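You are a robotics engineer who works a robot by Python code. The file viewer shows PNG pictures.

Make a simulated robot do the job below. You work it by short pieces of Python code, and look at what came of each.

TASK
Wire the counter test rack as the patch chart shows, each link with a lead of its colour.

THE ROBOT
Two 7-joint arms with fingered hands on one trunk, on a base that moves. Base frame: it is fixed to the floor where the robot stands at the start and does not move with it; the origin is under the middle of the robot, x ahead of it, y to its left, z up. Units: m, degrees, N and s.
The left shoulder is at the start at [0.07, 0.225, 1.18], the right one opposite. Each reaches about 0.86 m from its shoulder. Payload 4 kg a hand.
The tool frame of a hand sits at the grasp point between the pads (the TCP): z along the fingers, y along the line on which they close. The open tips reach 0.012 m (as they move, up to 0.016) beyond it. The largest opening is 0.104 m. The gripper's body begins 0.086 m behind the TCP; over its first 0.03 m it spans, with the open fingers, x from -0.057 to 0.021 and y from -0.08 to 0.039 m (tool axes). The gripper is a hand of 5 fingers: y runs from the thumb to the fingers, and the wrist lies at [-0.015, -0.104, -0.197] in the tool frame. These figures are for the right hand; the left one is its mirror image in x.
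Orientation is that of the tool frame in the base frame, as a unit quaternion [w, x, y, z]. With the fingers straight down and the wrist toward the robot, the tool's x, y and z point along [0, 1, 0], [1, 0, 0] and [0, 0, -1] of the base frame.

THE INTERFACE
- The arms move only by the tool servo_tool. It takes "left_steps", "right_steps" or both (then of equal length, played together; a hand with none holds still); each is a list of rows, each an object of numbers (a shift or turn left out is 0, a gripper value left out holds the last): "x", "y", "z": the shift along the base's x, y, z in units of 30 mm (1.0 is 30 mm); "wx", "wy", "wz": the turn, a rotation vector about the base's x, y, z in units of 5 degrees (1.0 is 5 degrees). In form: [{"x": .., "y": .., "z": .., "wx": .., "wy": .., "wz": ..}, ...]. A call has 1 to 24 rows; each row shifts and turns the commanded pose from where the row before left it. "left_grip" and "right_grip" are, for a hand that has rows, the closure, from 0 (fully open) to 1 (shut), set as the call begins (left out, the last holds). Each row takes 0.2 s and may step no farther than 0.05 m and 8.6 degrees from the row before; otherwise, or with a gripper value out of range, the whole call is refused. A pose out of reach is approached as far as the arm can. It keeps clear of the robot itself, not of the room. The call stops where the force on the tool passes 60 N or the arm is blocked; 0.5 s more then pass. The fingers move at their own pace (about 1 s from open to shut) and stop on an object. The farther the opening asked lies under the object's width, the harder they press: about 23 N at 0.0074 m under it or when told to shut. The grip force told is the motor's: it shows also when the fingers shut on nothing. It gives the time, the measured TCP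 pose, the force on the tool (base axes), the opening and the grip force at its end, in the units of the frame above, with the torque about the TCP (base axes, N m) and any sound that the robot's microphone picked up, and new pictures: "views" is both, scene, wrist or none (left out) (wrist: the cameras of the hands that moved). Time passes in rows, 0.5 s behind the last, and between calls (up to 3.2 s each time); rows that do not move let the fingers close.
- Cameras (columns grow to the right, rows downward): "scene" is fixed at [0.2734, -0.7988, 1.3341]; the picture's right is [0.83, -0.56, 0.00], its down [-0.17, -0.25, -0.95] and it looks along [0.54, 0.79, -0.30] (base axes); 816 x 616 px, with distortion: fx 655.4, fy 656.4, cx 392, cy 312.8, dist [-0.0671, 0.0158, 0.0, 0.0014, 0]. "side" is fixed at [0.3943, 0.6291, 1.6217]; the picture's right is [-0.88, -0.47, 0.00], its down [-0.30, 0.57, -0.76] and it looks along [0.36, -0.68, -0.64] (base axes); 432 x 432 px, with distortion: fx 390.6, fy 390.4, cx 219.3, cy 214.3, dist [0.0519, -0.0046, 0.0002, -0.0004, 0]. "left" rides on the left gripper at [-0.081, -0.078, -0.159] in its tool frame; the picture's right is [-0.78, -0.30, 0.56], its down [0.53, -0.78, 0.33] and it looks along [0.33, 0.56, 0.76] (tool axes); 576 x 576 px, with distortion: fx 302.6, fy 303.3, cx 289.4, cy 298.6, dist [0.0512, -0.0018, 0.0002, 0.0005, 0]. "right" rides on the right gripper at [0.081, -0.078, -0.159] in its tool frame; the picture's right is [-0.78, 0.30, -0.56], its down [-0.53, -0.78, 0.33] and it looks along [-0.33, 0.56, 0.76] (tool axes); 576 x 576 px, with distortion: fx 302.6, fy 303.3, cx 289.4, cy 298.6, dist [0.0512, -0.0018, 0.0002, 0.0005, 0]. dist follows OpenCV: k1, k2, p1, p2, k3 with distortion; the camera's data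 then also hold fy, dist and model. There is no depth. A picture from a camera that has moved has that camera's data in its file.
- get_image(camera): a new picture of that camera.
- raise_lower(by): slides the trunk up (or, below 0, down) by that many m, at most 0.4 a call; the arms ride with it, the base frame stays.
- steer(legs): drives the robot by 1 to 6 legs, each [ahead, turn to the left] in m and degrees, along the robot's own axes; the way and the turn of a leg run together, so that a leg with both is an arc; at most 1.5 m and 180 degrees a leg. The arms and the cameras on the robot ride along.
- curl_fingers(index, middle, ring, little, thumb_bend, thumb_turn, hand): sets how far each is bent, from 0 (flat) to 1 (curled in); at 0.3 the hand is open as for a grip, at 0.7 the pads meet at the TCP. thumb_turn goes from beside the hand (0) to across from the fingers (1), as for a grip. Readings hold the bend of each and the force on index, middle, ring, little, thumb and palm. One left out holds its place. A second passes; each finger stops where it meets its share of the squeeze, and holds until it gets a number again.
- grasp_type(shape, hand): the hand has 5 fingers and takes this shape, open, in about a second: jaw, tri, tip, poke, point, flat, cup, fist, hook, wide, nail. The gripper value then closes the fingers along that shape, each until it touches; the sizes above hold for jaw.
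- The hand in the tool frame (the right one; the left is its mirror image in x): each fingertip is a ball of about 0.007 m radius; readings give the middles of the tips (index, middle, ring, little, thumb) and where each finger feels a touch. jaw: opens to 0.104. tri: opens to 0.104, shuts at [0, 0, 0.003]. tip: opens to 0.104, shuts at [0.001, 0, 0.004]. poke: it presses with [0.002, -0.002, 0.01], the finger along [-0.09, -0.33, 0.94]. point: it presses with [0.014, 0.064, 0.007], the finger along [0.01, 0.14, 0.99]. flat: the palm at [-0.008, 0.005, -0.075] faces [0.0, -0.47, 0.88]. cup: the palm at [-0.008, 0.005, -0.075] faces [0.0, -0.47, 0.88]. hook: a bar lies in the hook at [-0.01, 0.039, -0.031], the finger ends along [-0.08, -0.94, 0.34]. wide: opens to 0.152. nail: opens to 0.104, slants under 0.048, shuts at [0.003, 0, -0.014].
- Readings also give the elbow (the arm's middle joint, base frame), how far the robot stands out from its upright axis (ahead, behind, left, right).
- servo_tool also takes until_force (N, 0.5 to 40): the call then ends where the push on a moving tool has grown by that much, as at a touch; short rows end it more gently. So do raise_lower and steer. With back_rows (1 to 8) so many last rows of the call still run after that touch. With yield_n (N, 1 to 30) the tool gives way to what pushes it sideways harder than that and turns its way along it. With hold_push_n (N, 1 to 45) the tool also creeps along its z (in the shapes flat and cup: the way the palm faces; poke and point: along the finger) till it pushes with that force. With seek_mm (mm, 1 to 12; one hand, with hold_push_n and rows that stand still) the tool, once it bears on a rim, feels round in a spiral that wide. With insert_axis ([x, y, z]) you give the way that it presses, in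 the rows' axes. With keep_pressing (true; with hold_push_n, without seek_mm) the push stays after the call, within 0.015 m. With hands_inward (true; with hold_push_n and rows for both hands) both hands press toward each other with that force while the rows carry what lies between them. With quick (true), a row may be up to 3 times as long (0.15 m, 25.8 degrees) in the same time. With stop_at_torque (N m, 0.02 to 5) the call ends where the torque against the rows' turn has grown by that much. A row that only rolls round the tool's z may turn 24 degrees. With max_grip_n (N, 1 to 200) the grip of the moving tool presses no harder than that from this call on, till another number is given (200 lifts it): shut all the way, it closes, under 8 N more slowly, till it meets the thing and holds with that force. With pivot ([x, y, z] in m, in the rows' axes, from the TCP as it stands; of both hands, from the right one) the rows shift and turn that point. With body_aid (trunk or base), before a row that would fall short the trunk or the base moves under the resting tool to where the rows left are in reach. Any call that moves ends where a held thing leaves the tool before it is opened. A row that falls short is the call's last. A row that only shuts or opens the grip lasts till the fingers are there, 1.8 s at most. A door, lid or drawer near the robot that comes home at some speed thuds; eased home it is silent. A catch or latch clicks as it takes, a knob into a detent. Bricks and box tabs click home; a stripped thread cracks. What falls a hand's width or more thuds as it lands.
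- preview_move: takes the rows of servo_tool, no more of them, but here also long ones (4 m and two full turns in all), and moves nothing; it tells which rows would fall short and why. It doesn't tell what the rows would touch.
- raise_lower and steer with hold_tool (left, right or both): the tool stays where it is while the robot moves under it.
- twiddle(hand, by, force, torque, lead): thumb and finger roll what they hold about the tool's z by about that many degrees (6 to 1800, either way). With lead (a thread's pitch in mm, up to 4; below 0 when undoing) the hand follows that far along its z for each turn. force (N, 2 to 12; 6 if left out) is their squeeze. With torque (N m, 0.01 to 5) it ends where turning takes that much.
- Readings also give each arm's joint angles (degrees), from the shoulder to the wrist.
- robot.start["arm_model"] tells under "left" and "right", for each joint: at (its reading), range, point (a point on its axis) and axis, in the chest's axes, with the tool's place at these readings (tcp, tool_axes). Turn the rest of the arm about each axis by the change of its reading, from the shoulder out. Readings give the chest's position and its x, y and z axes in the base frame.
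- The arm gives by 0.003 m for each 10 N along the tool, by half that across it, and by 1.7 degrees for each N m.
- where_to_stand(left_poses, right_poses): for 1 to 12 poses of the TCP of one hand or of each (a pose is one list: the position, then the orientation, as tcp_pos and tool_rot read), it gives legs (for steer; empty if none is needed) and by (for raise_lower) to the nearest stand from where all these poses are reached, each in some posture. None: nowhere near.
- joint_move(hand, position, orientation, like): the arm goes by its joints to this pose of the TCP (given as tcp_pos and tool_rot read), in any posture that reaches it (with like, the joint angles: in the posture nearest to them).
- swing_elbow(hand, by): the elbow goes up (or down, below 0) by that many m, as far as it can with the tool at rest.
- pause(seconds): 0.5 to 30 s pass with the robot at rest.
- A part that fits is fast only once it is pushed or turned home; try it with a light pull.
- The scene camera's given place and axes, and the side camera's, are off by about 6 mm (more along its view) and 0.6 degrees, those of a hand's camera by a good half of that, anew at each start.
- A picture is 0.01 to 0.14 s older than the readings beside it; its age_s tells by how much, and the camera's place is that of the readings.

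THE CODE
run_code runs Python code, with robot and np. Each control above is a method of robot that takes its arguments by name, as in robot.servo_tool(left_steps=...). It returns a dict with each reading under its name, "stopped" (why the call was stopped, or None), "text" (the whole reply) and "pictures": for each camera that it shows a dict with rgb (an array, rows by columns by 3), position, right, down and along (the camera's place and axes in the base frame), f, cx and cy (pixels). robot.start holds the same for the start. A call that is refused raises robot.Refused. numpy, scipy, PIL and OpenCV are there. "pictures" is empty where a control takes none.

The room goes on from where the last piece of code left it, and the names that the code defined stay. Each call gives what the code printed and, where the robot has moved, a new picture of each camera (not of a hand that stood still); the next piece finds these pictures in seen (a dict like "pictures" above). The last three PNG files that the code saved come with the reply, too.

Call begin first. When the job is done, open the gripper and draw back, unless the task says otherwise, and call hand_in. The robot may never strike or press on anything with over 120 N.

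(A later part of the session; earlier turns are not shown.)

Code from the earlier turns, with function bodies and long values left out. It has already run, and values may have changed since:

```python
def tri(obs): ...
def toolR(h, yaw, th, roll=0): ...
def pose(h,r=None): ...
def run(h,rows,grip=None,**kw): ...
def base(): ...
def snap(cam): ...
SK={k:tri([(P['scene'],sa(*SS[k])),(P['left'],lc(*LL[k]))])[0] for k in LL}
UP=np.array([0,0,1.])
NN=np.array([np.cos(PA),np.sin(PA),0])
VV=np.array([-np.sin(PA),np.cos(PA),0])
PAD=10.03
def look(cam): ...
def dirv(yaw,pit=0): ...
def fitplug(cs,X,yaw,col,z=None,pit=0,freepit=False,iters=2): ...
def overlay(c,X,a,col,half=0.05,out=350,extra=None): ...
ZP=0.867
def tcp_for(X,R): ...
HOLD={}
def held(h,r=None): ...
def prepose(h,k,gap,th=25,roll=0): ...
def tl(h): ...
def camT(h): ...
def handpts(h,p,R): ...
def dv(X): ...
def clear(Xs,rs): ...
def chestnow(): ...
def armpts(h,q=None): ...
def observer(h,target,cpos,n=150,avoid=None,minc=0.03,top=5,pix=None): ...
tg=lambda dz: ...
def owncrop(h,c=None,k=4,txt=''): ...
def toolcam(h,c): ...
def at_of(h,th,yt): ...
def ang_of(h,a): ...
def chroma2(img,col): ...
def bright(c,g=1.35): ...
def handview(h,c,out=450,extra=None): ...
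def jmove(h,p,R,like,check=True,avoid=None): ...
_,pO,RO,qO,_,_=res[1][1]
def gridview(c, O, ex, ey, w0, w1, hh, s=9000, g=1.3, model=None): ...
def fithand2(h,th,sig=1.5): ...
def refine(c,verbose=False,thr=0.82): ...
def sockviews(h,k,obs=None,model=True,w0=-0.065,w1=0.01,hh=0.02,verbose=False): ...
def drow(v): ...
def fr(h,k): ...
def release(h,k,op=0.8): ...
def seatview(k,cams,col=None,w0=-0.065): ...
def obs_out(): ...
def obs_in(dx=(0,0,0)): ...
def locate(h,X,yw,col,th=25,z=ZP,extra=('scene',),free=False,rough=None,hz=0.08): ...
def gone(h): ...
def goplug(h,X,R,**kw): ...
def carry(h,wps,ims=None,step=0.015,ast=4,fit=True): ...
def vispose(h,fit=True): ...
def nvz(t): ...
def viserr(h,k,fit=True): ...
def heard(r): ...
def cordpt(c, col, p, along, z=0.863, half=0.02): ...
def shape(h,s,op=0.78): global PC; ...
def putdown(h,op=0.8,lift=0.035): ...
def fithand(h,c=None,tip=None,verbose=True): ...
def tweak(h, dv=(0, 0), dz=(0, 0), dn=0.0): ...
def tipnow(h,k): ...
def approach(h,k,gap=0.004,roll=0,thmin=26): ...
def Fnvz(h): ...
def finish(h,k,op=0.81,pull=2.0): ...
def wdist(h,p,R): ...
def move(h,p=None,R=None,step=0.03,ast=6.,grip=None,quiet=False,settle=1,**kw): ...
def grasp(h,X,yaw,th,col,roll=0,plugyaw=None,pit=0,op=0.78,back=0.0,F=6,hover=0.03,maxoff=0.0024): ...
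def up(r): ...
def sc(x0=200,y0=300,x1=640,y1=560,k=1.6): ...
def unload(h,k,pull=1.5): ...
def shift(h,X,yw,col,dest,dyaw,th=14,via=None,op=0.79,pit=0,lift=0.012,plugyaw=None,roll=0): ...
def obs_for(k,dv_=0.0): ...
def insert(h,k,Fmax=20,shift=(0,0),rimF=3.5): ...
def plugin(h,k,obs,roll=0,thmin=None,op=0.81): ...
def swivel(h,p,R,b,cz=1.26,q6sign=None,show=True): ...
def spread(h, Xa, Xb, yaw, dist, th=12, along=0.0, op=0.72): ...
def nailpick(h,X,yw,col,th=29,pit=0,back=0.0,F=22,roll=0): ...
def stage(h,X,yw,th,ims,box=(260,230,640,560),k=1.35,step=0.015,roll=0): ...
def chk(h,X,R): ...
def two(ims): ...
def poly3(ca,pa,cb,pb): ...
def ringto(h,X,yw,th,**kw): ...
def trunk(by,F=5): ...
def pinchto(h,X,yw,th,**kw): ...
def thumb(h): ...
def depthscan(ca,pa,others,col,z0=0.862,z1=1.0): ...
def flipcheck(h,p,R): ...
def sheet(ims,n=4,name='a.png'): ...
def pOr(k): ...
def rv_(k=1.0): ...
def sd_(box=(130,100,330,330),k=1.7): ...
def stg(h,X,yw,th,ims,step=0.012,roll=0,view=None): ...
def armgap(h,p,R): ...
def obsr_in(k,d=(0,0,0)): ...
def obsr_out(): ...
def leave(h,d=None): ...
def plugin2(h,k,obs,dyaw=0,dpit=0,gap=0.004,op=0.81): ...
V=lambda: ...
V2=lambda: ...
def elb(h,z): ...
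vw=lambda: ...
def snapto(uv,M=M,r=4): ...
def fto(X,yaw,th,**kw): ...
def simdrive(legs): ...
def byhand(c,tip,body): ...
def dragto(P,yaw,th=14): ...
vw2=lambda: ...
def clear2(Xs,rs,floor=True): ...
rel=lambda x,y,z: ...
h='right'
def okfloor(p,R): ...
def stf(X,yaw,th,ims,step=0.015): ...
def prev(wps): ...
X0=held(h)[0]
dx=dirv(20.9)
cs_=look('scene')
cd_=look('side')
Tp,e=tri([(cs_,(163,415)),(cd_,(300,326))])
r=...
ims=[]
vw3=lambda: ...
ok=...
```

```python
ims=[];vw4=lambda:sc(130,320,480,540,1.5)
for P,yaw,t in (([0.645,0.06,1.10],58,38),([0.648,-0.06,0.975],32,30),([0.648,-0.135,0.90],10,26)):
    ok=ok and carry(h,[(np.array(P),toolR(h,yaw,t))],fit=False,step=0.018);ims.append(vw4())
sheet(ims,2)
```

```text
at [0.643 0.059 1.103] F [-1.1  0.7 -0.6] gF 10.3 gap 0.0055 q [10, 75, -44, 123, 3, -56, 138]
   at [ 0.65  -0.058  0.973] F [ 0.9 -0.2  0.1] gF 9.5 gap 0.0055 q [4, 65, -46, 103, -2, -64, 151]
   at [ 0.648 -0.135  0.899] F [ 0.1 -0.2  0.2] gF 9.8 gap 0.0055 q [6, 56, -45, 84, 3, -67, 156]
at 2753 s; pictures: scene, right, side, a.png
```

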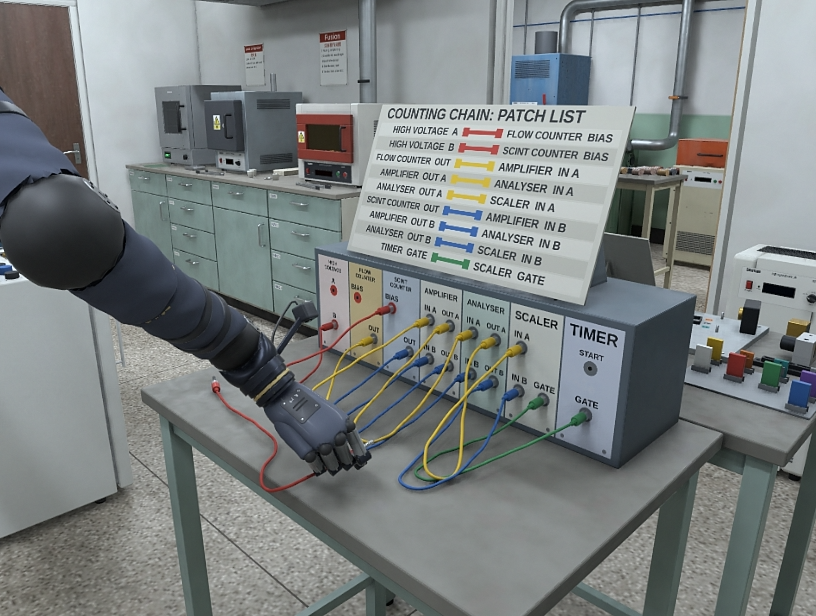

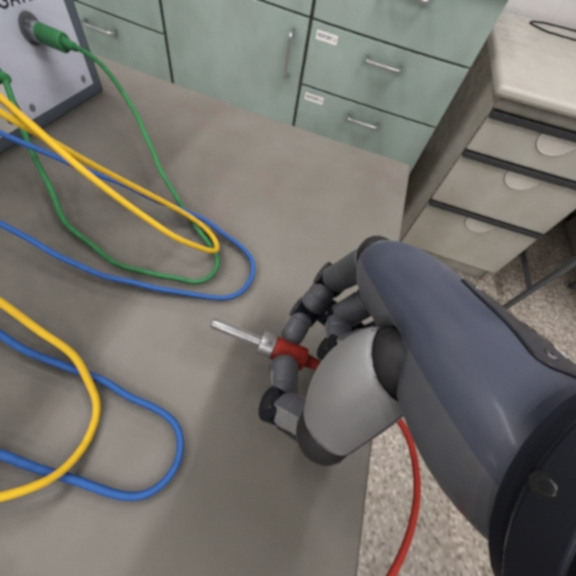

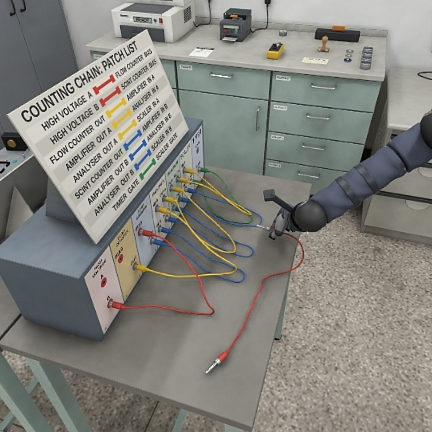

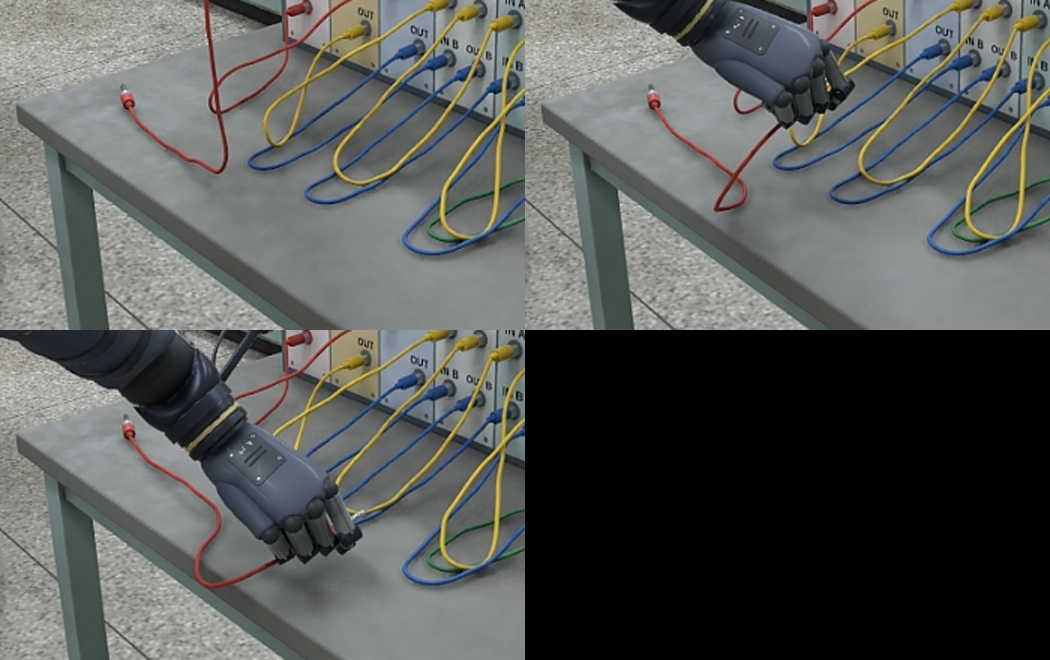

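```python
ims=[]
ok=ok and carry(h,[(np.array([0.70,-0.118,0.895]),toolR(h,8,26))],fit=False,step=0.012);ims.append(vw4())
sheet(ims,2);print(wdist(h,*pose(h)))
```

```text
at [ 0.7   -0.119  0.895] F [0.3 0.1 0.4] gF 10.0 gap 0.0055 q [15, 49, -46, 73, 5, -67, 150]
0.5401888001728705
at 2755 s; pictures: scene, right, side, a.png
```

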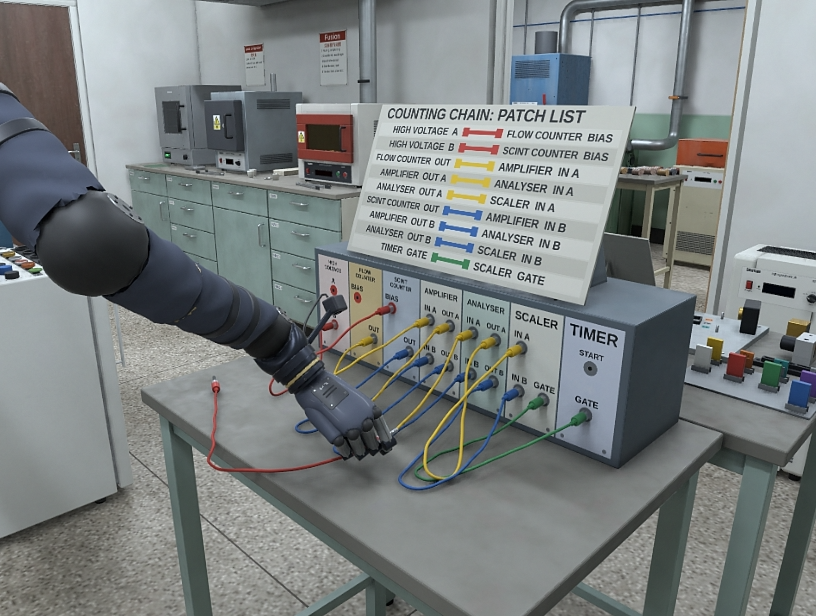

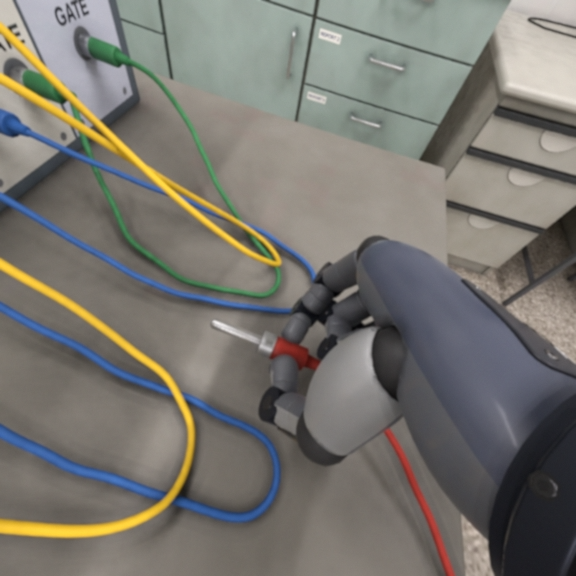

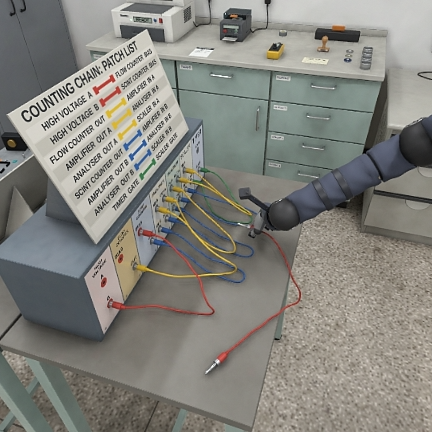

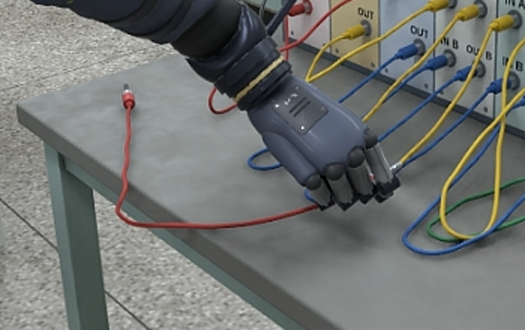

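```python
Xh,a=held(h);n=int((Xh[2]-0.862)/0.002);r=run(h,[{'z':-0.002/0.03}]*n,until_force=2.5);tl(h);print(held(h))
im0=owncrop(h,snap(h));run(h,[{}]*4,grip=0.79,max_grip_n=6);tl(h);im1=owncrop(h,snap(h));run(h,[{}]*5);im2=owncrop(h,snap(h));sheet([im0,im1,im2],3)
```

```text
t 2759.0 gap 5.9 gF 14.3 ff [13.6, 0.0, 0.1, 0.0, 13.4] F [-0.2, -0.2, 1.8] tips [3.5, 8.7, -13.0] [3.5, -13.3, -14.5] touch [[3.2, 5.0, -11.3], [4.7, -7.5, -11.4]]
(array([ 0.6992, -0.1184,  0.8679]), array([ 0.9898,  0.1408, -0.0237]))
t 2760.8 gap 21.8 gF 0.1 ff [0.1, 0.0, 0.1, 0.0, 0.0] F [-0.01, 0.0, 0.28] tips [3.2, 18.2, -13.6] [3.1, -17.7, -15.5] touch ['--', '--']
at 2763 s; pictures: scene, right, side, a.png
```

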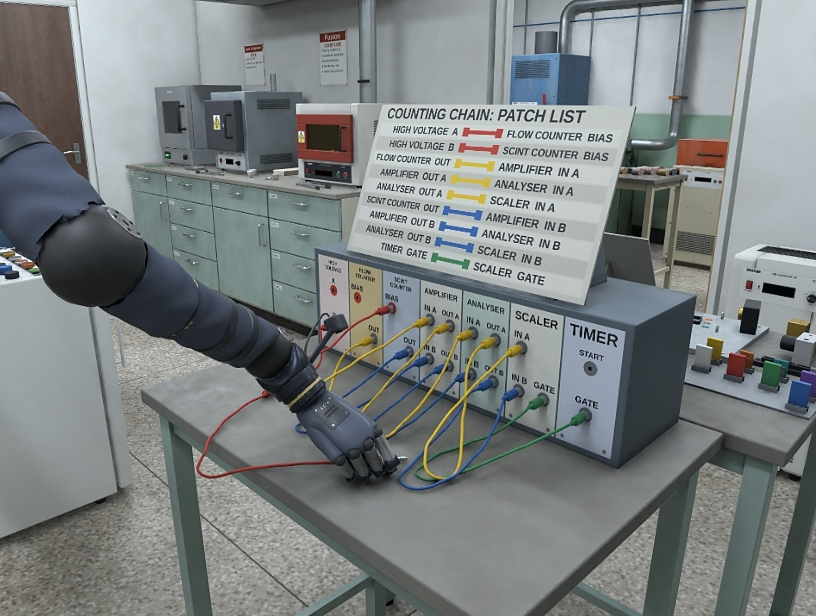

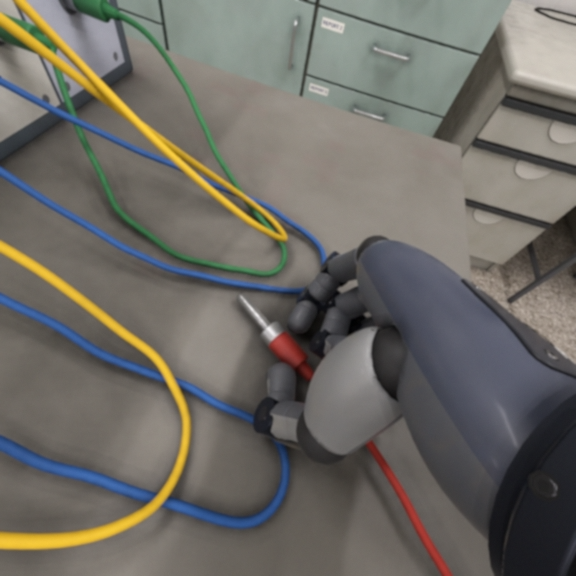

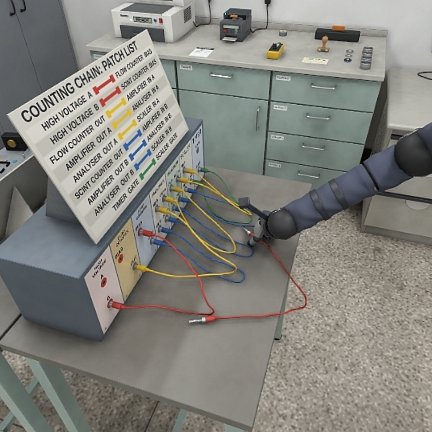

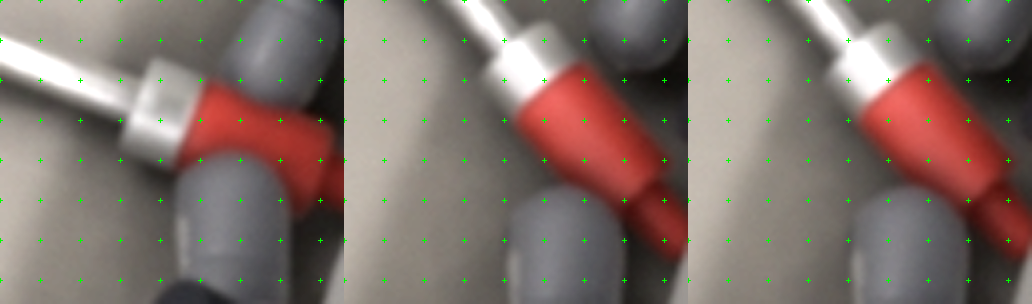

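```python
c=look(h);X,yw=byhand(c,(239.5,295.5),(288,350.5));print(X,yw)
X2,y2,_,e=fitplug([c],X,yw,'red',z=ZP);print(X2,y2,e)
sheet([overlay(bright(c,1.15),X,dirv(yw),'red',half=0.06,out=400),overlay(bright(c,1.15),X2,dirv(y2),'red',half=0.06,out=400)],2)
R=toolR(h,yw,27);print(armgap(h,tcp_for(X,R),R),wdist(h,tcp_for(X,R),R))
```

```text
len 0.0467
[ 0.6999 -0.1206  0.867 ] -23.001380781694824
[ 0.6994 -0.121   0.865 ] -23.253891780894673 0.2274149893637986
(True, 0.567, -0.01, [26, 32, -40, 47, 4, -79, 162]) 0.6027154137403136
at 2763 s; pictures: a.png
```

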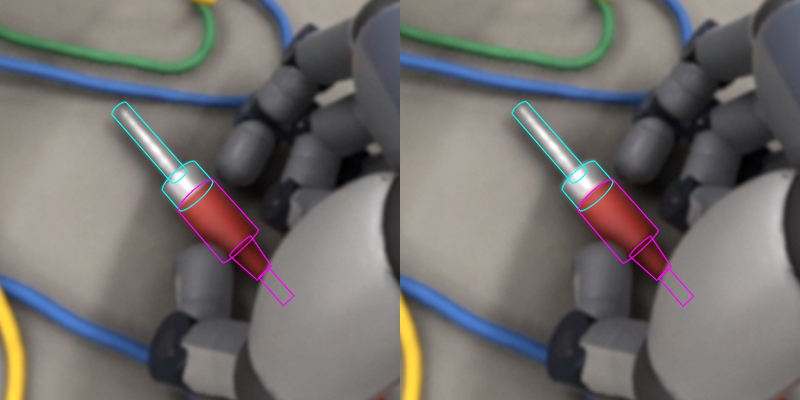

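```python
HOLD.pop(h,None);run(h,[drow(UP*0.006)]*4+[{}])
X=np.r_[X2[:2],ZP];ok=nailpick(h,X,y2,'red',th=27);print(ok)
sheet([owncrop(h,snap(h)),vw4()],2)
```

```text
pinch-aim mm [-0.7  0.4  1. ]
t 2770.8 gap 22.5 gF 0.1 ff [0.3, 0.1, 0.0, 0.0, 1.4] F [0.47, 0.07, 2.31] tips [3.2, 18.2, -13.6] [3.3, -19.2, -14.4] touch [[-2.8, 22.4, -7.9], [-0.7, -22.3, -6.6]]
t 2772.1 gap 8.9 gF 5.5 ff [8.1, 0.0, 0.1, 0.0, 6.2] F [0.67, 0.56, 2.77] tips [3.6, 10.3, -12.7] [3.1, -13.4, -14.8] touch [[2.6, 6.4, -12.4], [2.0, -8.0, -15.3]]
th 26.7 off 0.8
   at [ 0.699 -0.12   0.882] F [ 1.  -0.4 -0.6] gF 3.5 gap 0.0071 q [24, 34, -39, 53, 5, -82, 162]
t 2774.2 gap 7.1 gF 9.7 ff [9.8, 0.1, 0.1, 0.0, 9.8] F [-0.18, 0.03, -0.14] tips [3.9, 10.3, -13.3] [3.0, -13.0, -14.3] touch [[4.1, 4.7, -13.2], [3.4, -7.9, -14.0]]
True
at 2774 s; pictures: scene, right, side, a.png
```

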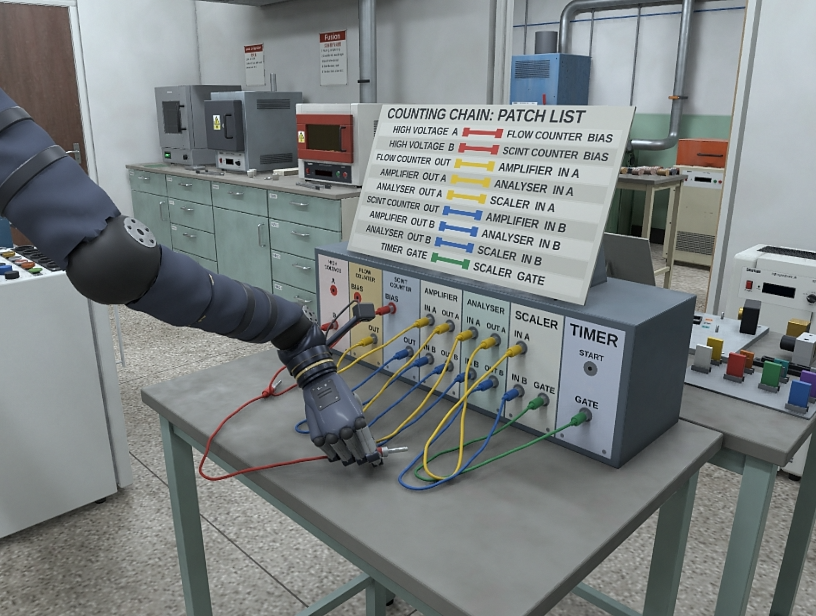

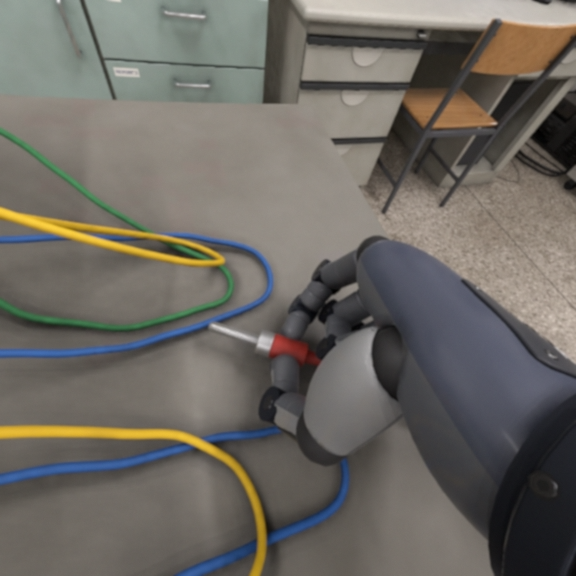

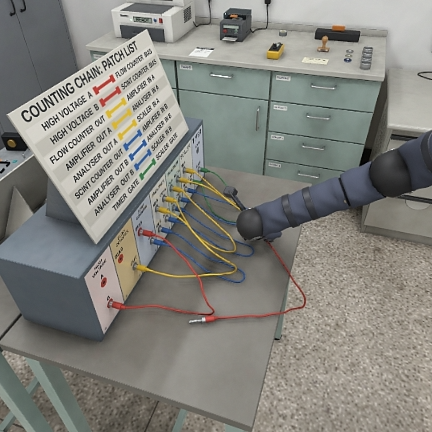

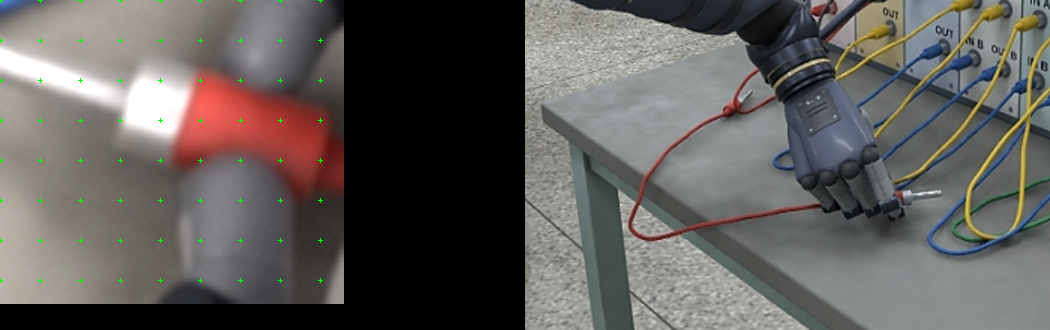

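```python
ims=[];th=HOLD[h]['th0']
ok=stg(h,[0.68,-0.10,0.96],-5,th,ims,view=vw4) and stg(h,[0.63,0.0,1.06],15,th,ims,view=vw4)
if ok:
    r=up(robot.steer(legs=[[0.10,0]]));b=base();print(r['stopped'],b,held(h)[0]);tl(h);ims.append(vw4())
sheet(ims,2)
```

```text
clr 0.073 wd 0.49   at [ 0.679 -0.102  0.96 ] F [-0.5  0.   0.2] gF 10.1 gap 0.0071 q [14, 50, -39, 86, 8, -88, 155]
clr 0.173 wd 0.37   at [0.631 0.001 1.06 ] F [ 1.  -0.5 -0.2] gF 10.0 gap 0.0063 q [14, 56, -42, 116, 8, -100, 148]
None [ 0.1662  0.2509 20.7   ] [0.7263 0.0348 1.0594]
t 2781.6 gap 6.3 gF 10.0 ff [9.3, 0.0, 0.1, 0.0, 9.4] F [0.6, 0.0, -1.1] tips [4.4, 9.7, -12.2] [3.0, -14.2, -16.1] touch [[3.7, 4.5, -12.8], [3.1, -8.6, -13.7]]
at 2782 s; pictures: scene, right, left, side, a.png
```

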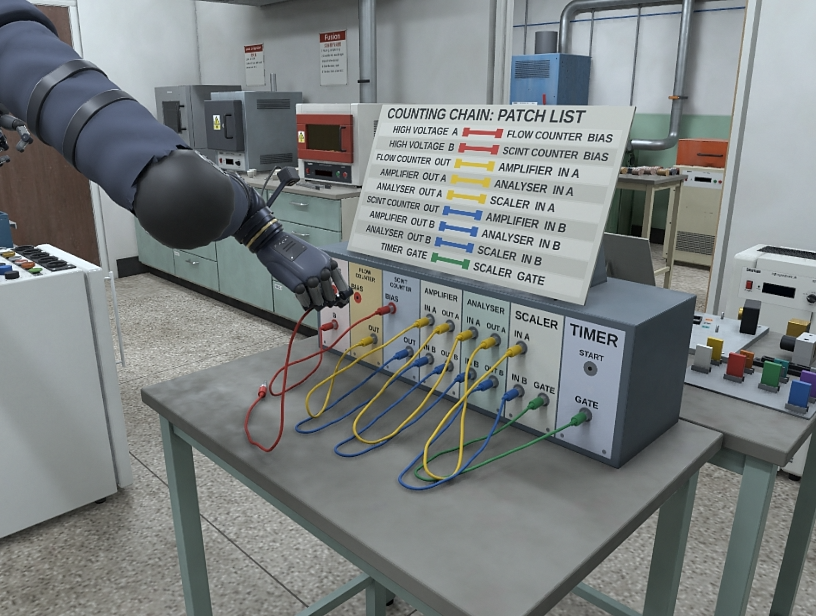

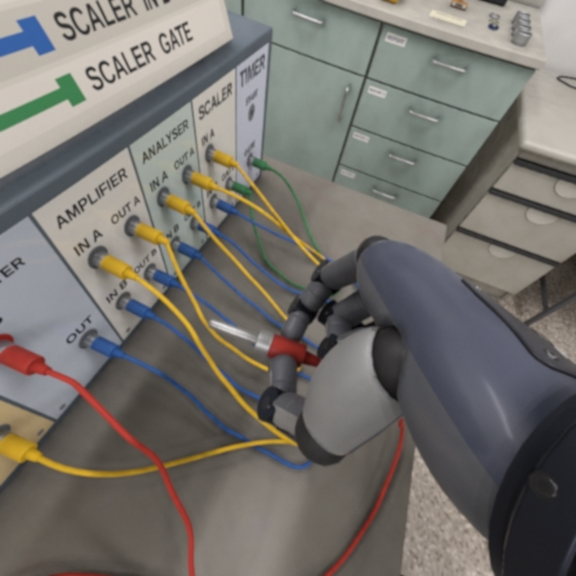

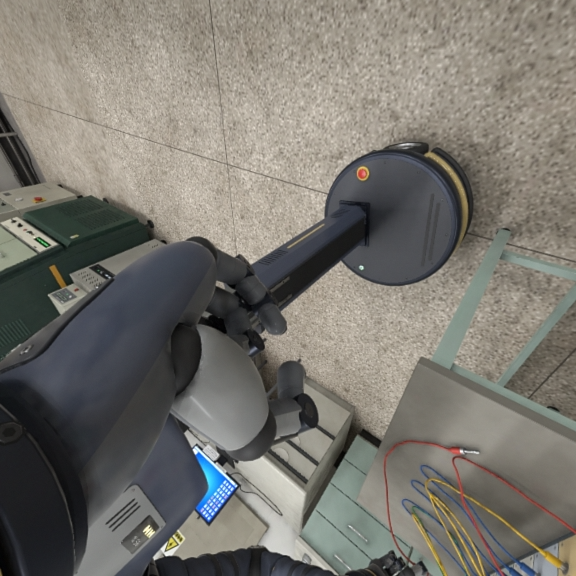

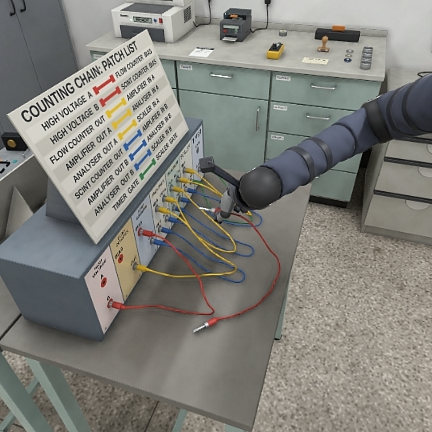

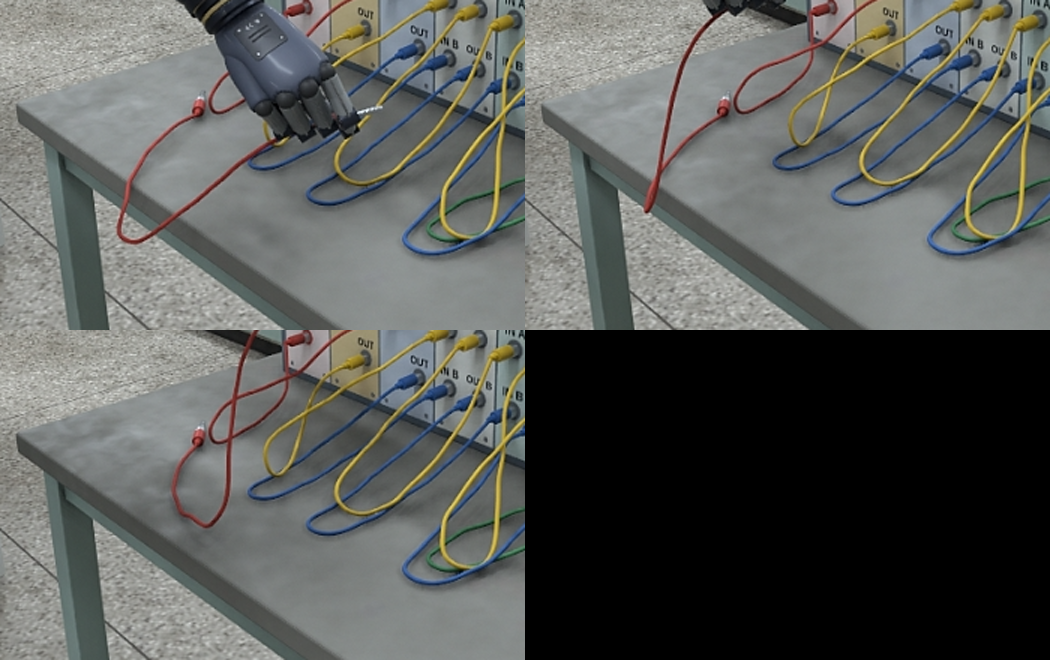

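```python
def pOl(k):
    v=(SK[k]-SK['AOB'])@VV;return pO+VV*(v-0.062)+UP*(SK[k][2]-0.925)*0.7-NN*0.025
def obsl_in(k,d=(0,0,0)):
    p=pOl(k)+d;g=armgap('left',p,RO);print(g,round(wdist('left',p,RO),3))
    if g[1]<0.04 or g[2]<0.03: print('observer not moved');return False
    move('left',p+VV*0.12+UP*0.04-NN*0.04,RO,quiet=True);move('left',p,RO,quiet=True,step=0.02,until_force=8);return True
def obsl_out():
    p,_=pose('left');move('left',p+VV*0.06+UP*0.03-NN*0.01,RO,quiet=True);move('left',[0.58,0.60,1.15],RO,quiet=True)
k='FB';ims=[];Xe=SK[k]-NN*0.08
up(robot.raise_lower(by=-0.035))
ok=stg(h,[0.765,0.13,1.035],14,th,ims,view=vw4) and stg(h,Xe,PAD,th,ims,view=vw4)
sheet(ims,2,'b.png')
if ok and obsl_in(k): sheet(sockviews(h,k,'left',w0=-0.09),1)
```

```text
clr 0.108 wd 0.42   at [0.766 0.133 1.035] F [ 0.5  0.4 -0.5] gF 9.7 gap 0.0063 q [28, 39, -47, 105, 3, -109, 141]
clr 0.065 wd 0.50   at [0.8   0.197 0.995] F [-0.2 -0.4  0.2] gF 10.0 gap 0.0068 q [35, 25, -51, 84, -2, -106, 144]
(True, 0.106, 0.117, [51, 12, -71, 45, 122, -79, 138]) 0.605
model tip n,v,z mm [-30.7  -0.9  -1. ] yaw -0.1 pitch -0.0
at 2797 s; pictures: scene, right, left, side, b.png, a.png
```

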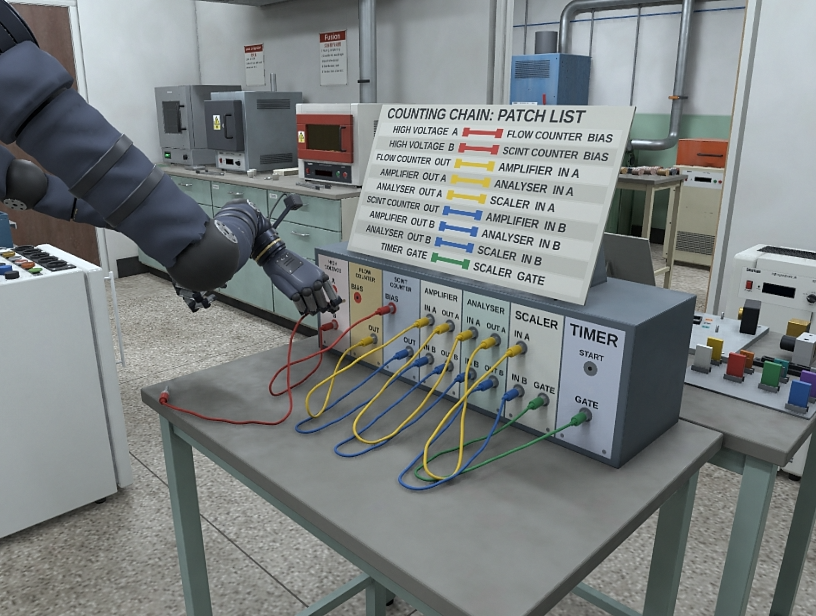

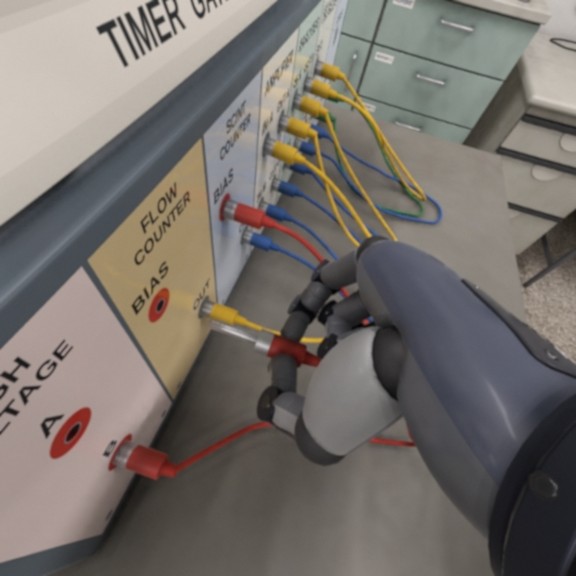

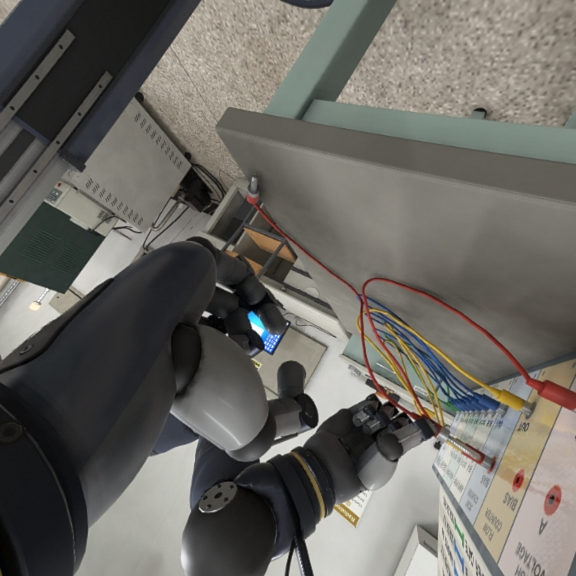

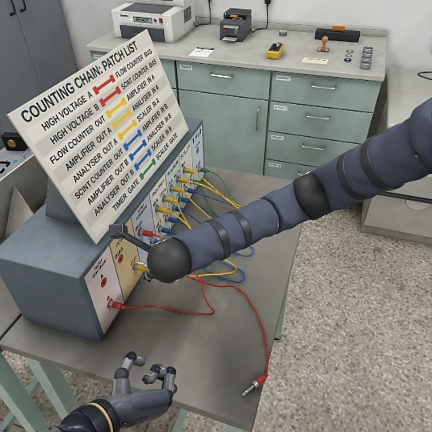

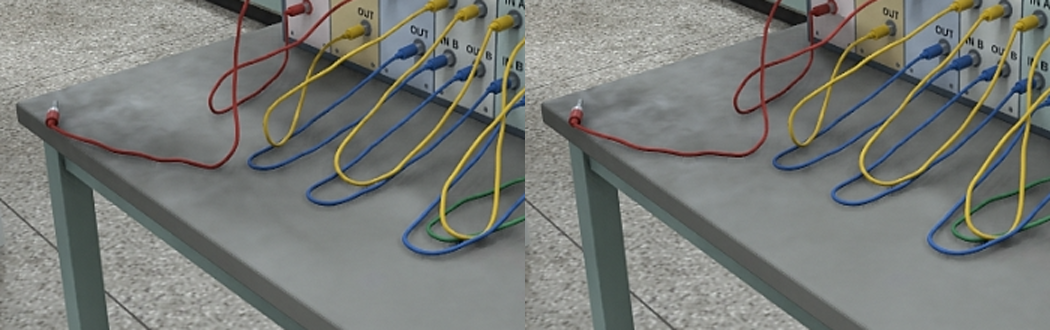

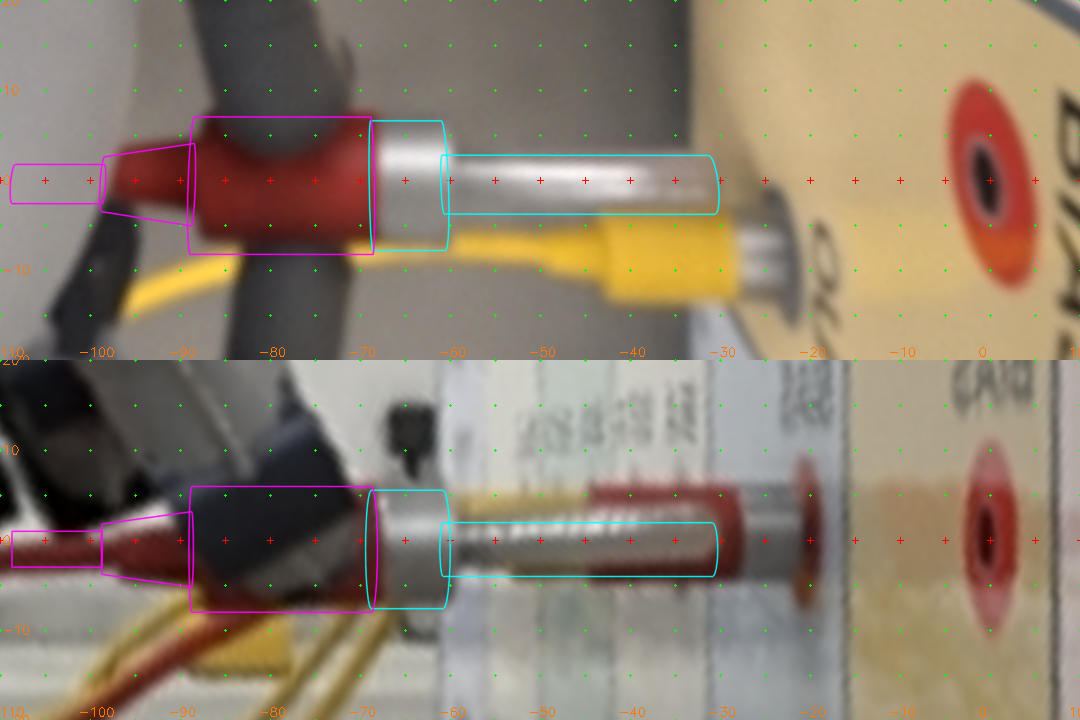

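```python
tweak(h,dv=(0.4,1.2),dz=(1.6,-0.4),dn=0.0)
pp,Rp=prepose(h,k,0.012,HOLD[h]['th0'],0);move(h,pp,Rp,step=0.006,ast=2,until_force=3,settle=2)
A,rr=handpts(h,pp+NN*0.042,Rp);print(np.round(clear(A,rr)*1e3),wdist(h,pp+NN*0.042,Rp))
sheet(sockviews(h,k,'left',w0=-0.07),1)
```

```text
now th 24.9 yt -0.1 off 0.8 y -2.0
right at [0.8187 0.1974 0.9803] err 1.9mm 0.4deg F [-0.2, 0.4, 0.4] q [37, 23, -50, 80, 0, -104, 142] elb z 1.17
[ 4.  4. 20. 41. 66. 66. 25. 74. 21. 28. 45. 96. 38.] 0.5530298310000675
model tip n,v,z mm [-13.3   0.   -0. ] yaw 0.1 pitch 0.4
at 2799 s; pictures: scene, right, side, a.png
```

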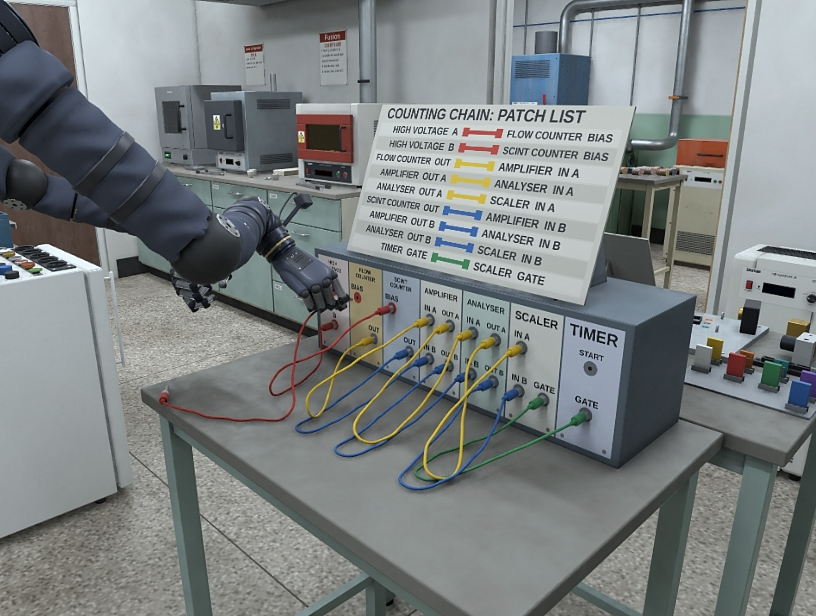

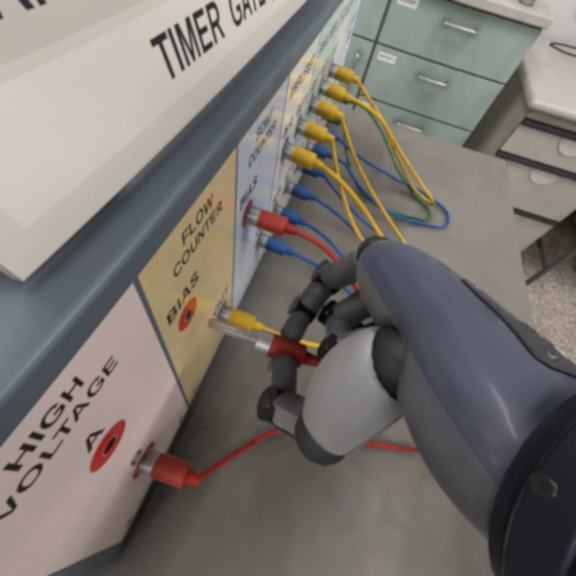

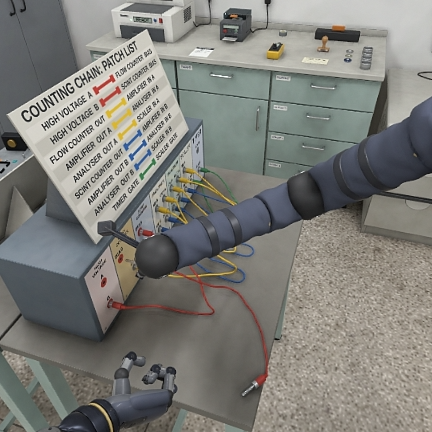

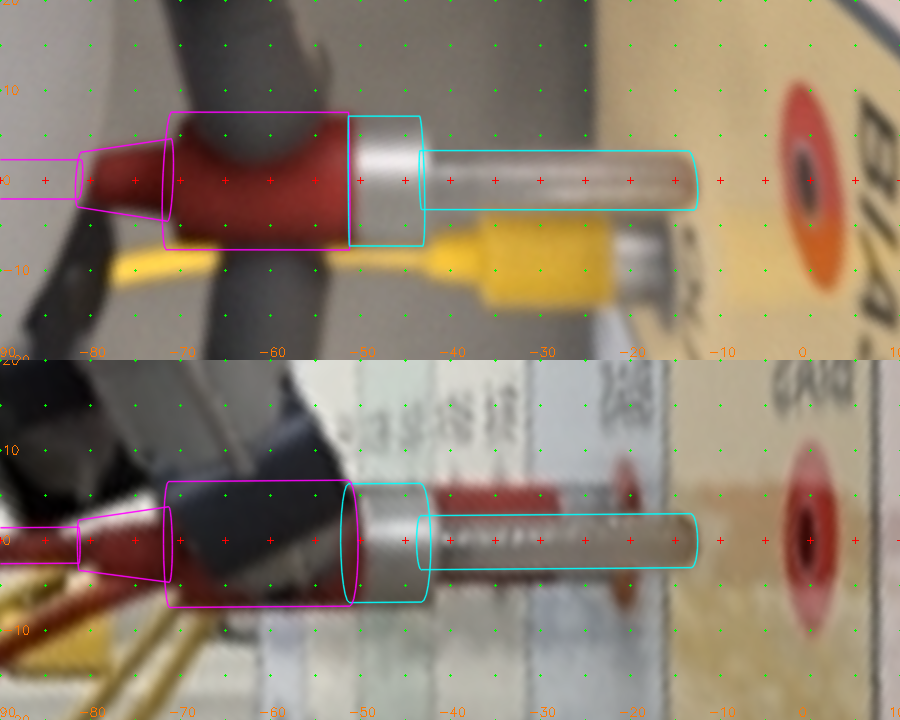

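```python
def go_in(h,k,obs):
    run(h,[drow(NN*0.003)]*3+[{},{}],until_force=3)
    for i in range(3):
        t,_=tipnow(h,k);e=t-[-0.004,0,0]
        if np.abs(e[1:]).max()<0.0009 and abs(e[0])<0.0015: break
        run(h,[drow(-0.6*(NN*e[0]+VV*e[1]+UP*e[2])),{},{}])
    ims=sockviews(h,k,obs,w0=-0.05);ok=insert(h,k,rimF=4.5);tl(h);ims+=sockviews(h,k,obs,w0=-0.05);sheet(ims,2);return ok
ok=go_in(h,k,'left');print(ok)
```

```text
model tip n,v,z mm [-4.3  0.1  0. ] yaw 0.0 pitch 0.3
   >> heard: snap
-4.5(-0.7,-0.3)/-0.5 -2.4(-0.2,-0.7)/-0.1 -1.3(-1.3,-0.5)/0.0 0.3(-2.3,-1.3)/-0.0 2.4(0.4,0.5)/0.4 4.4(0.5,-0.3)/-0.3 6.6(1.8,0.1)/-0.1 9.6(0.3,-0.5)/1.2 11.3(-1.0,0.2)/3.8 15.7(0.3,-0.2)/3.4 18.5(-1.4,1.0)/3.7 18.2(-0.4,0.7)/6.2 19.9(-0.5,2.8)/8.0 21.1(0.1,1.9)/9.8 21.7(-1.2,1.2)/13.0 25.2(0.0,2.0)/10.8 27.0(0.2,0.7)/10.9 27.8(-1.2,2.2)/10.9 [30.5/11.8] [31.4/13.3]
snap True F [-13.3  -0.8   3.1]
t 2819.9 gap 6.8 gF 22.9 ff [23.1, 0.1, 0.0, 0.0, 21.9] F [-12.94, -3.07, 3.11] tips [4.4, 9.1, -13.2] [2.3, -12.6, -16.4] touch [[4.1, 4.6, -11.8], [3.1, -7.8, -12.9]]
model tip n,v,z mm [31.4  0.1 -0.2] yaw -0.2 pitch 0.2
True
at 2820 s; pictures: scene, right, side, a.png
```

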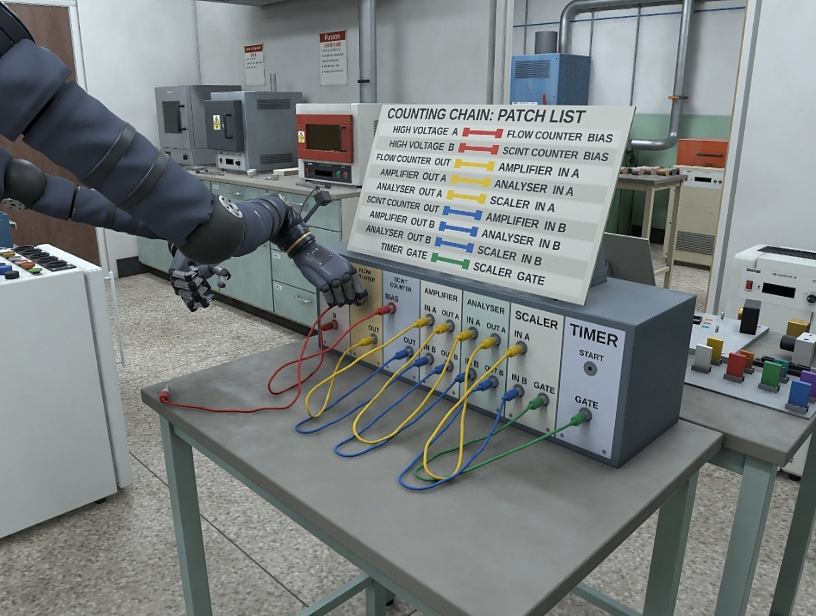

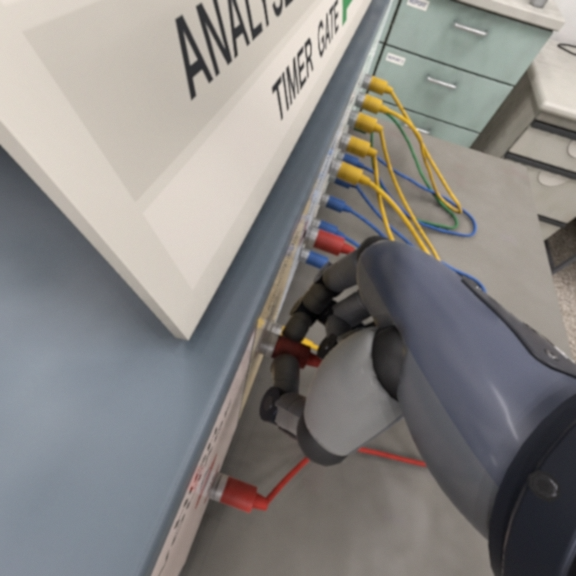

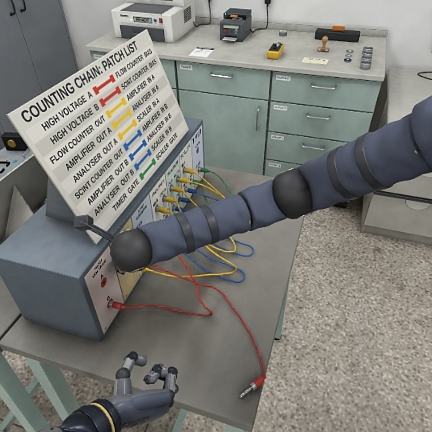

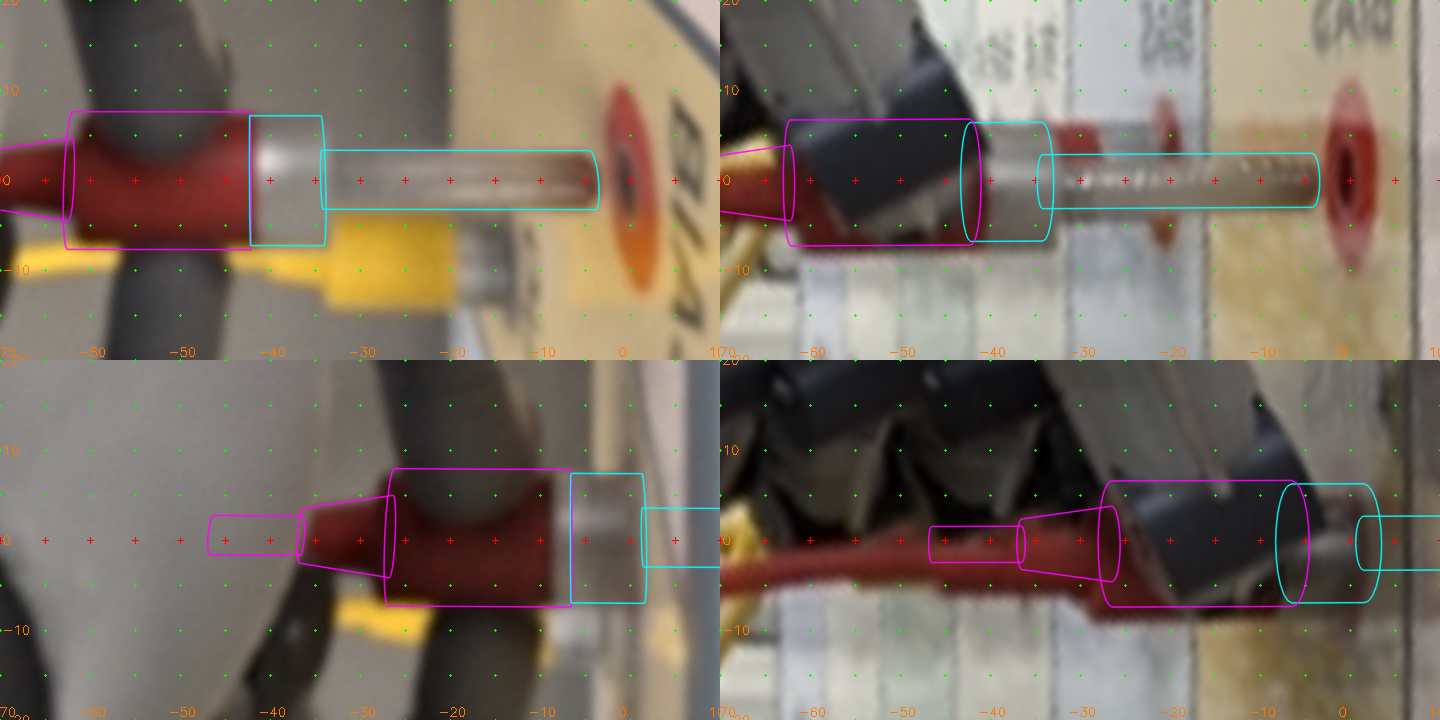

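```python
print(finish(h,k,op=0.82));ims=seatview(k,[h,'left']);sheet(ims,1)
obsl_out();leave(h,VV*0.01+UP*0.02-NN*0.04)
```

```text
tip n,v,z [28.4 -0.6  1.5] F n,v,z [ 2.8 -0.7  1.3] gF 23.4 gap 0.0064
t 2827.0 gap 20.5 gF 0.2 ff [0.0, 0.0, 0.0, 0.0, 0.0] F [-0.29, -0.22, 0.27] tips [3.5, 17.8, -14.5] [2.5, -17.2, -14.9] touch ['--', '--']
True
at 2835 s; pictures: scene, right, left, side, a.png
```

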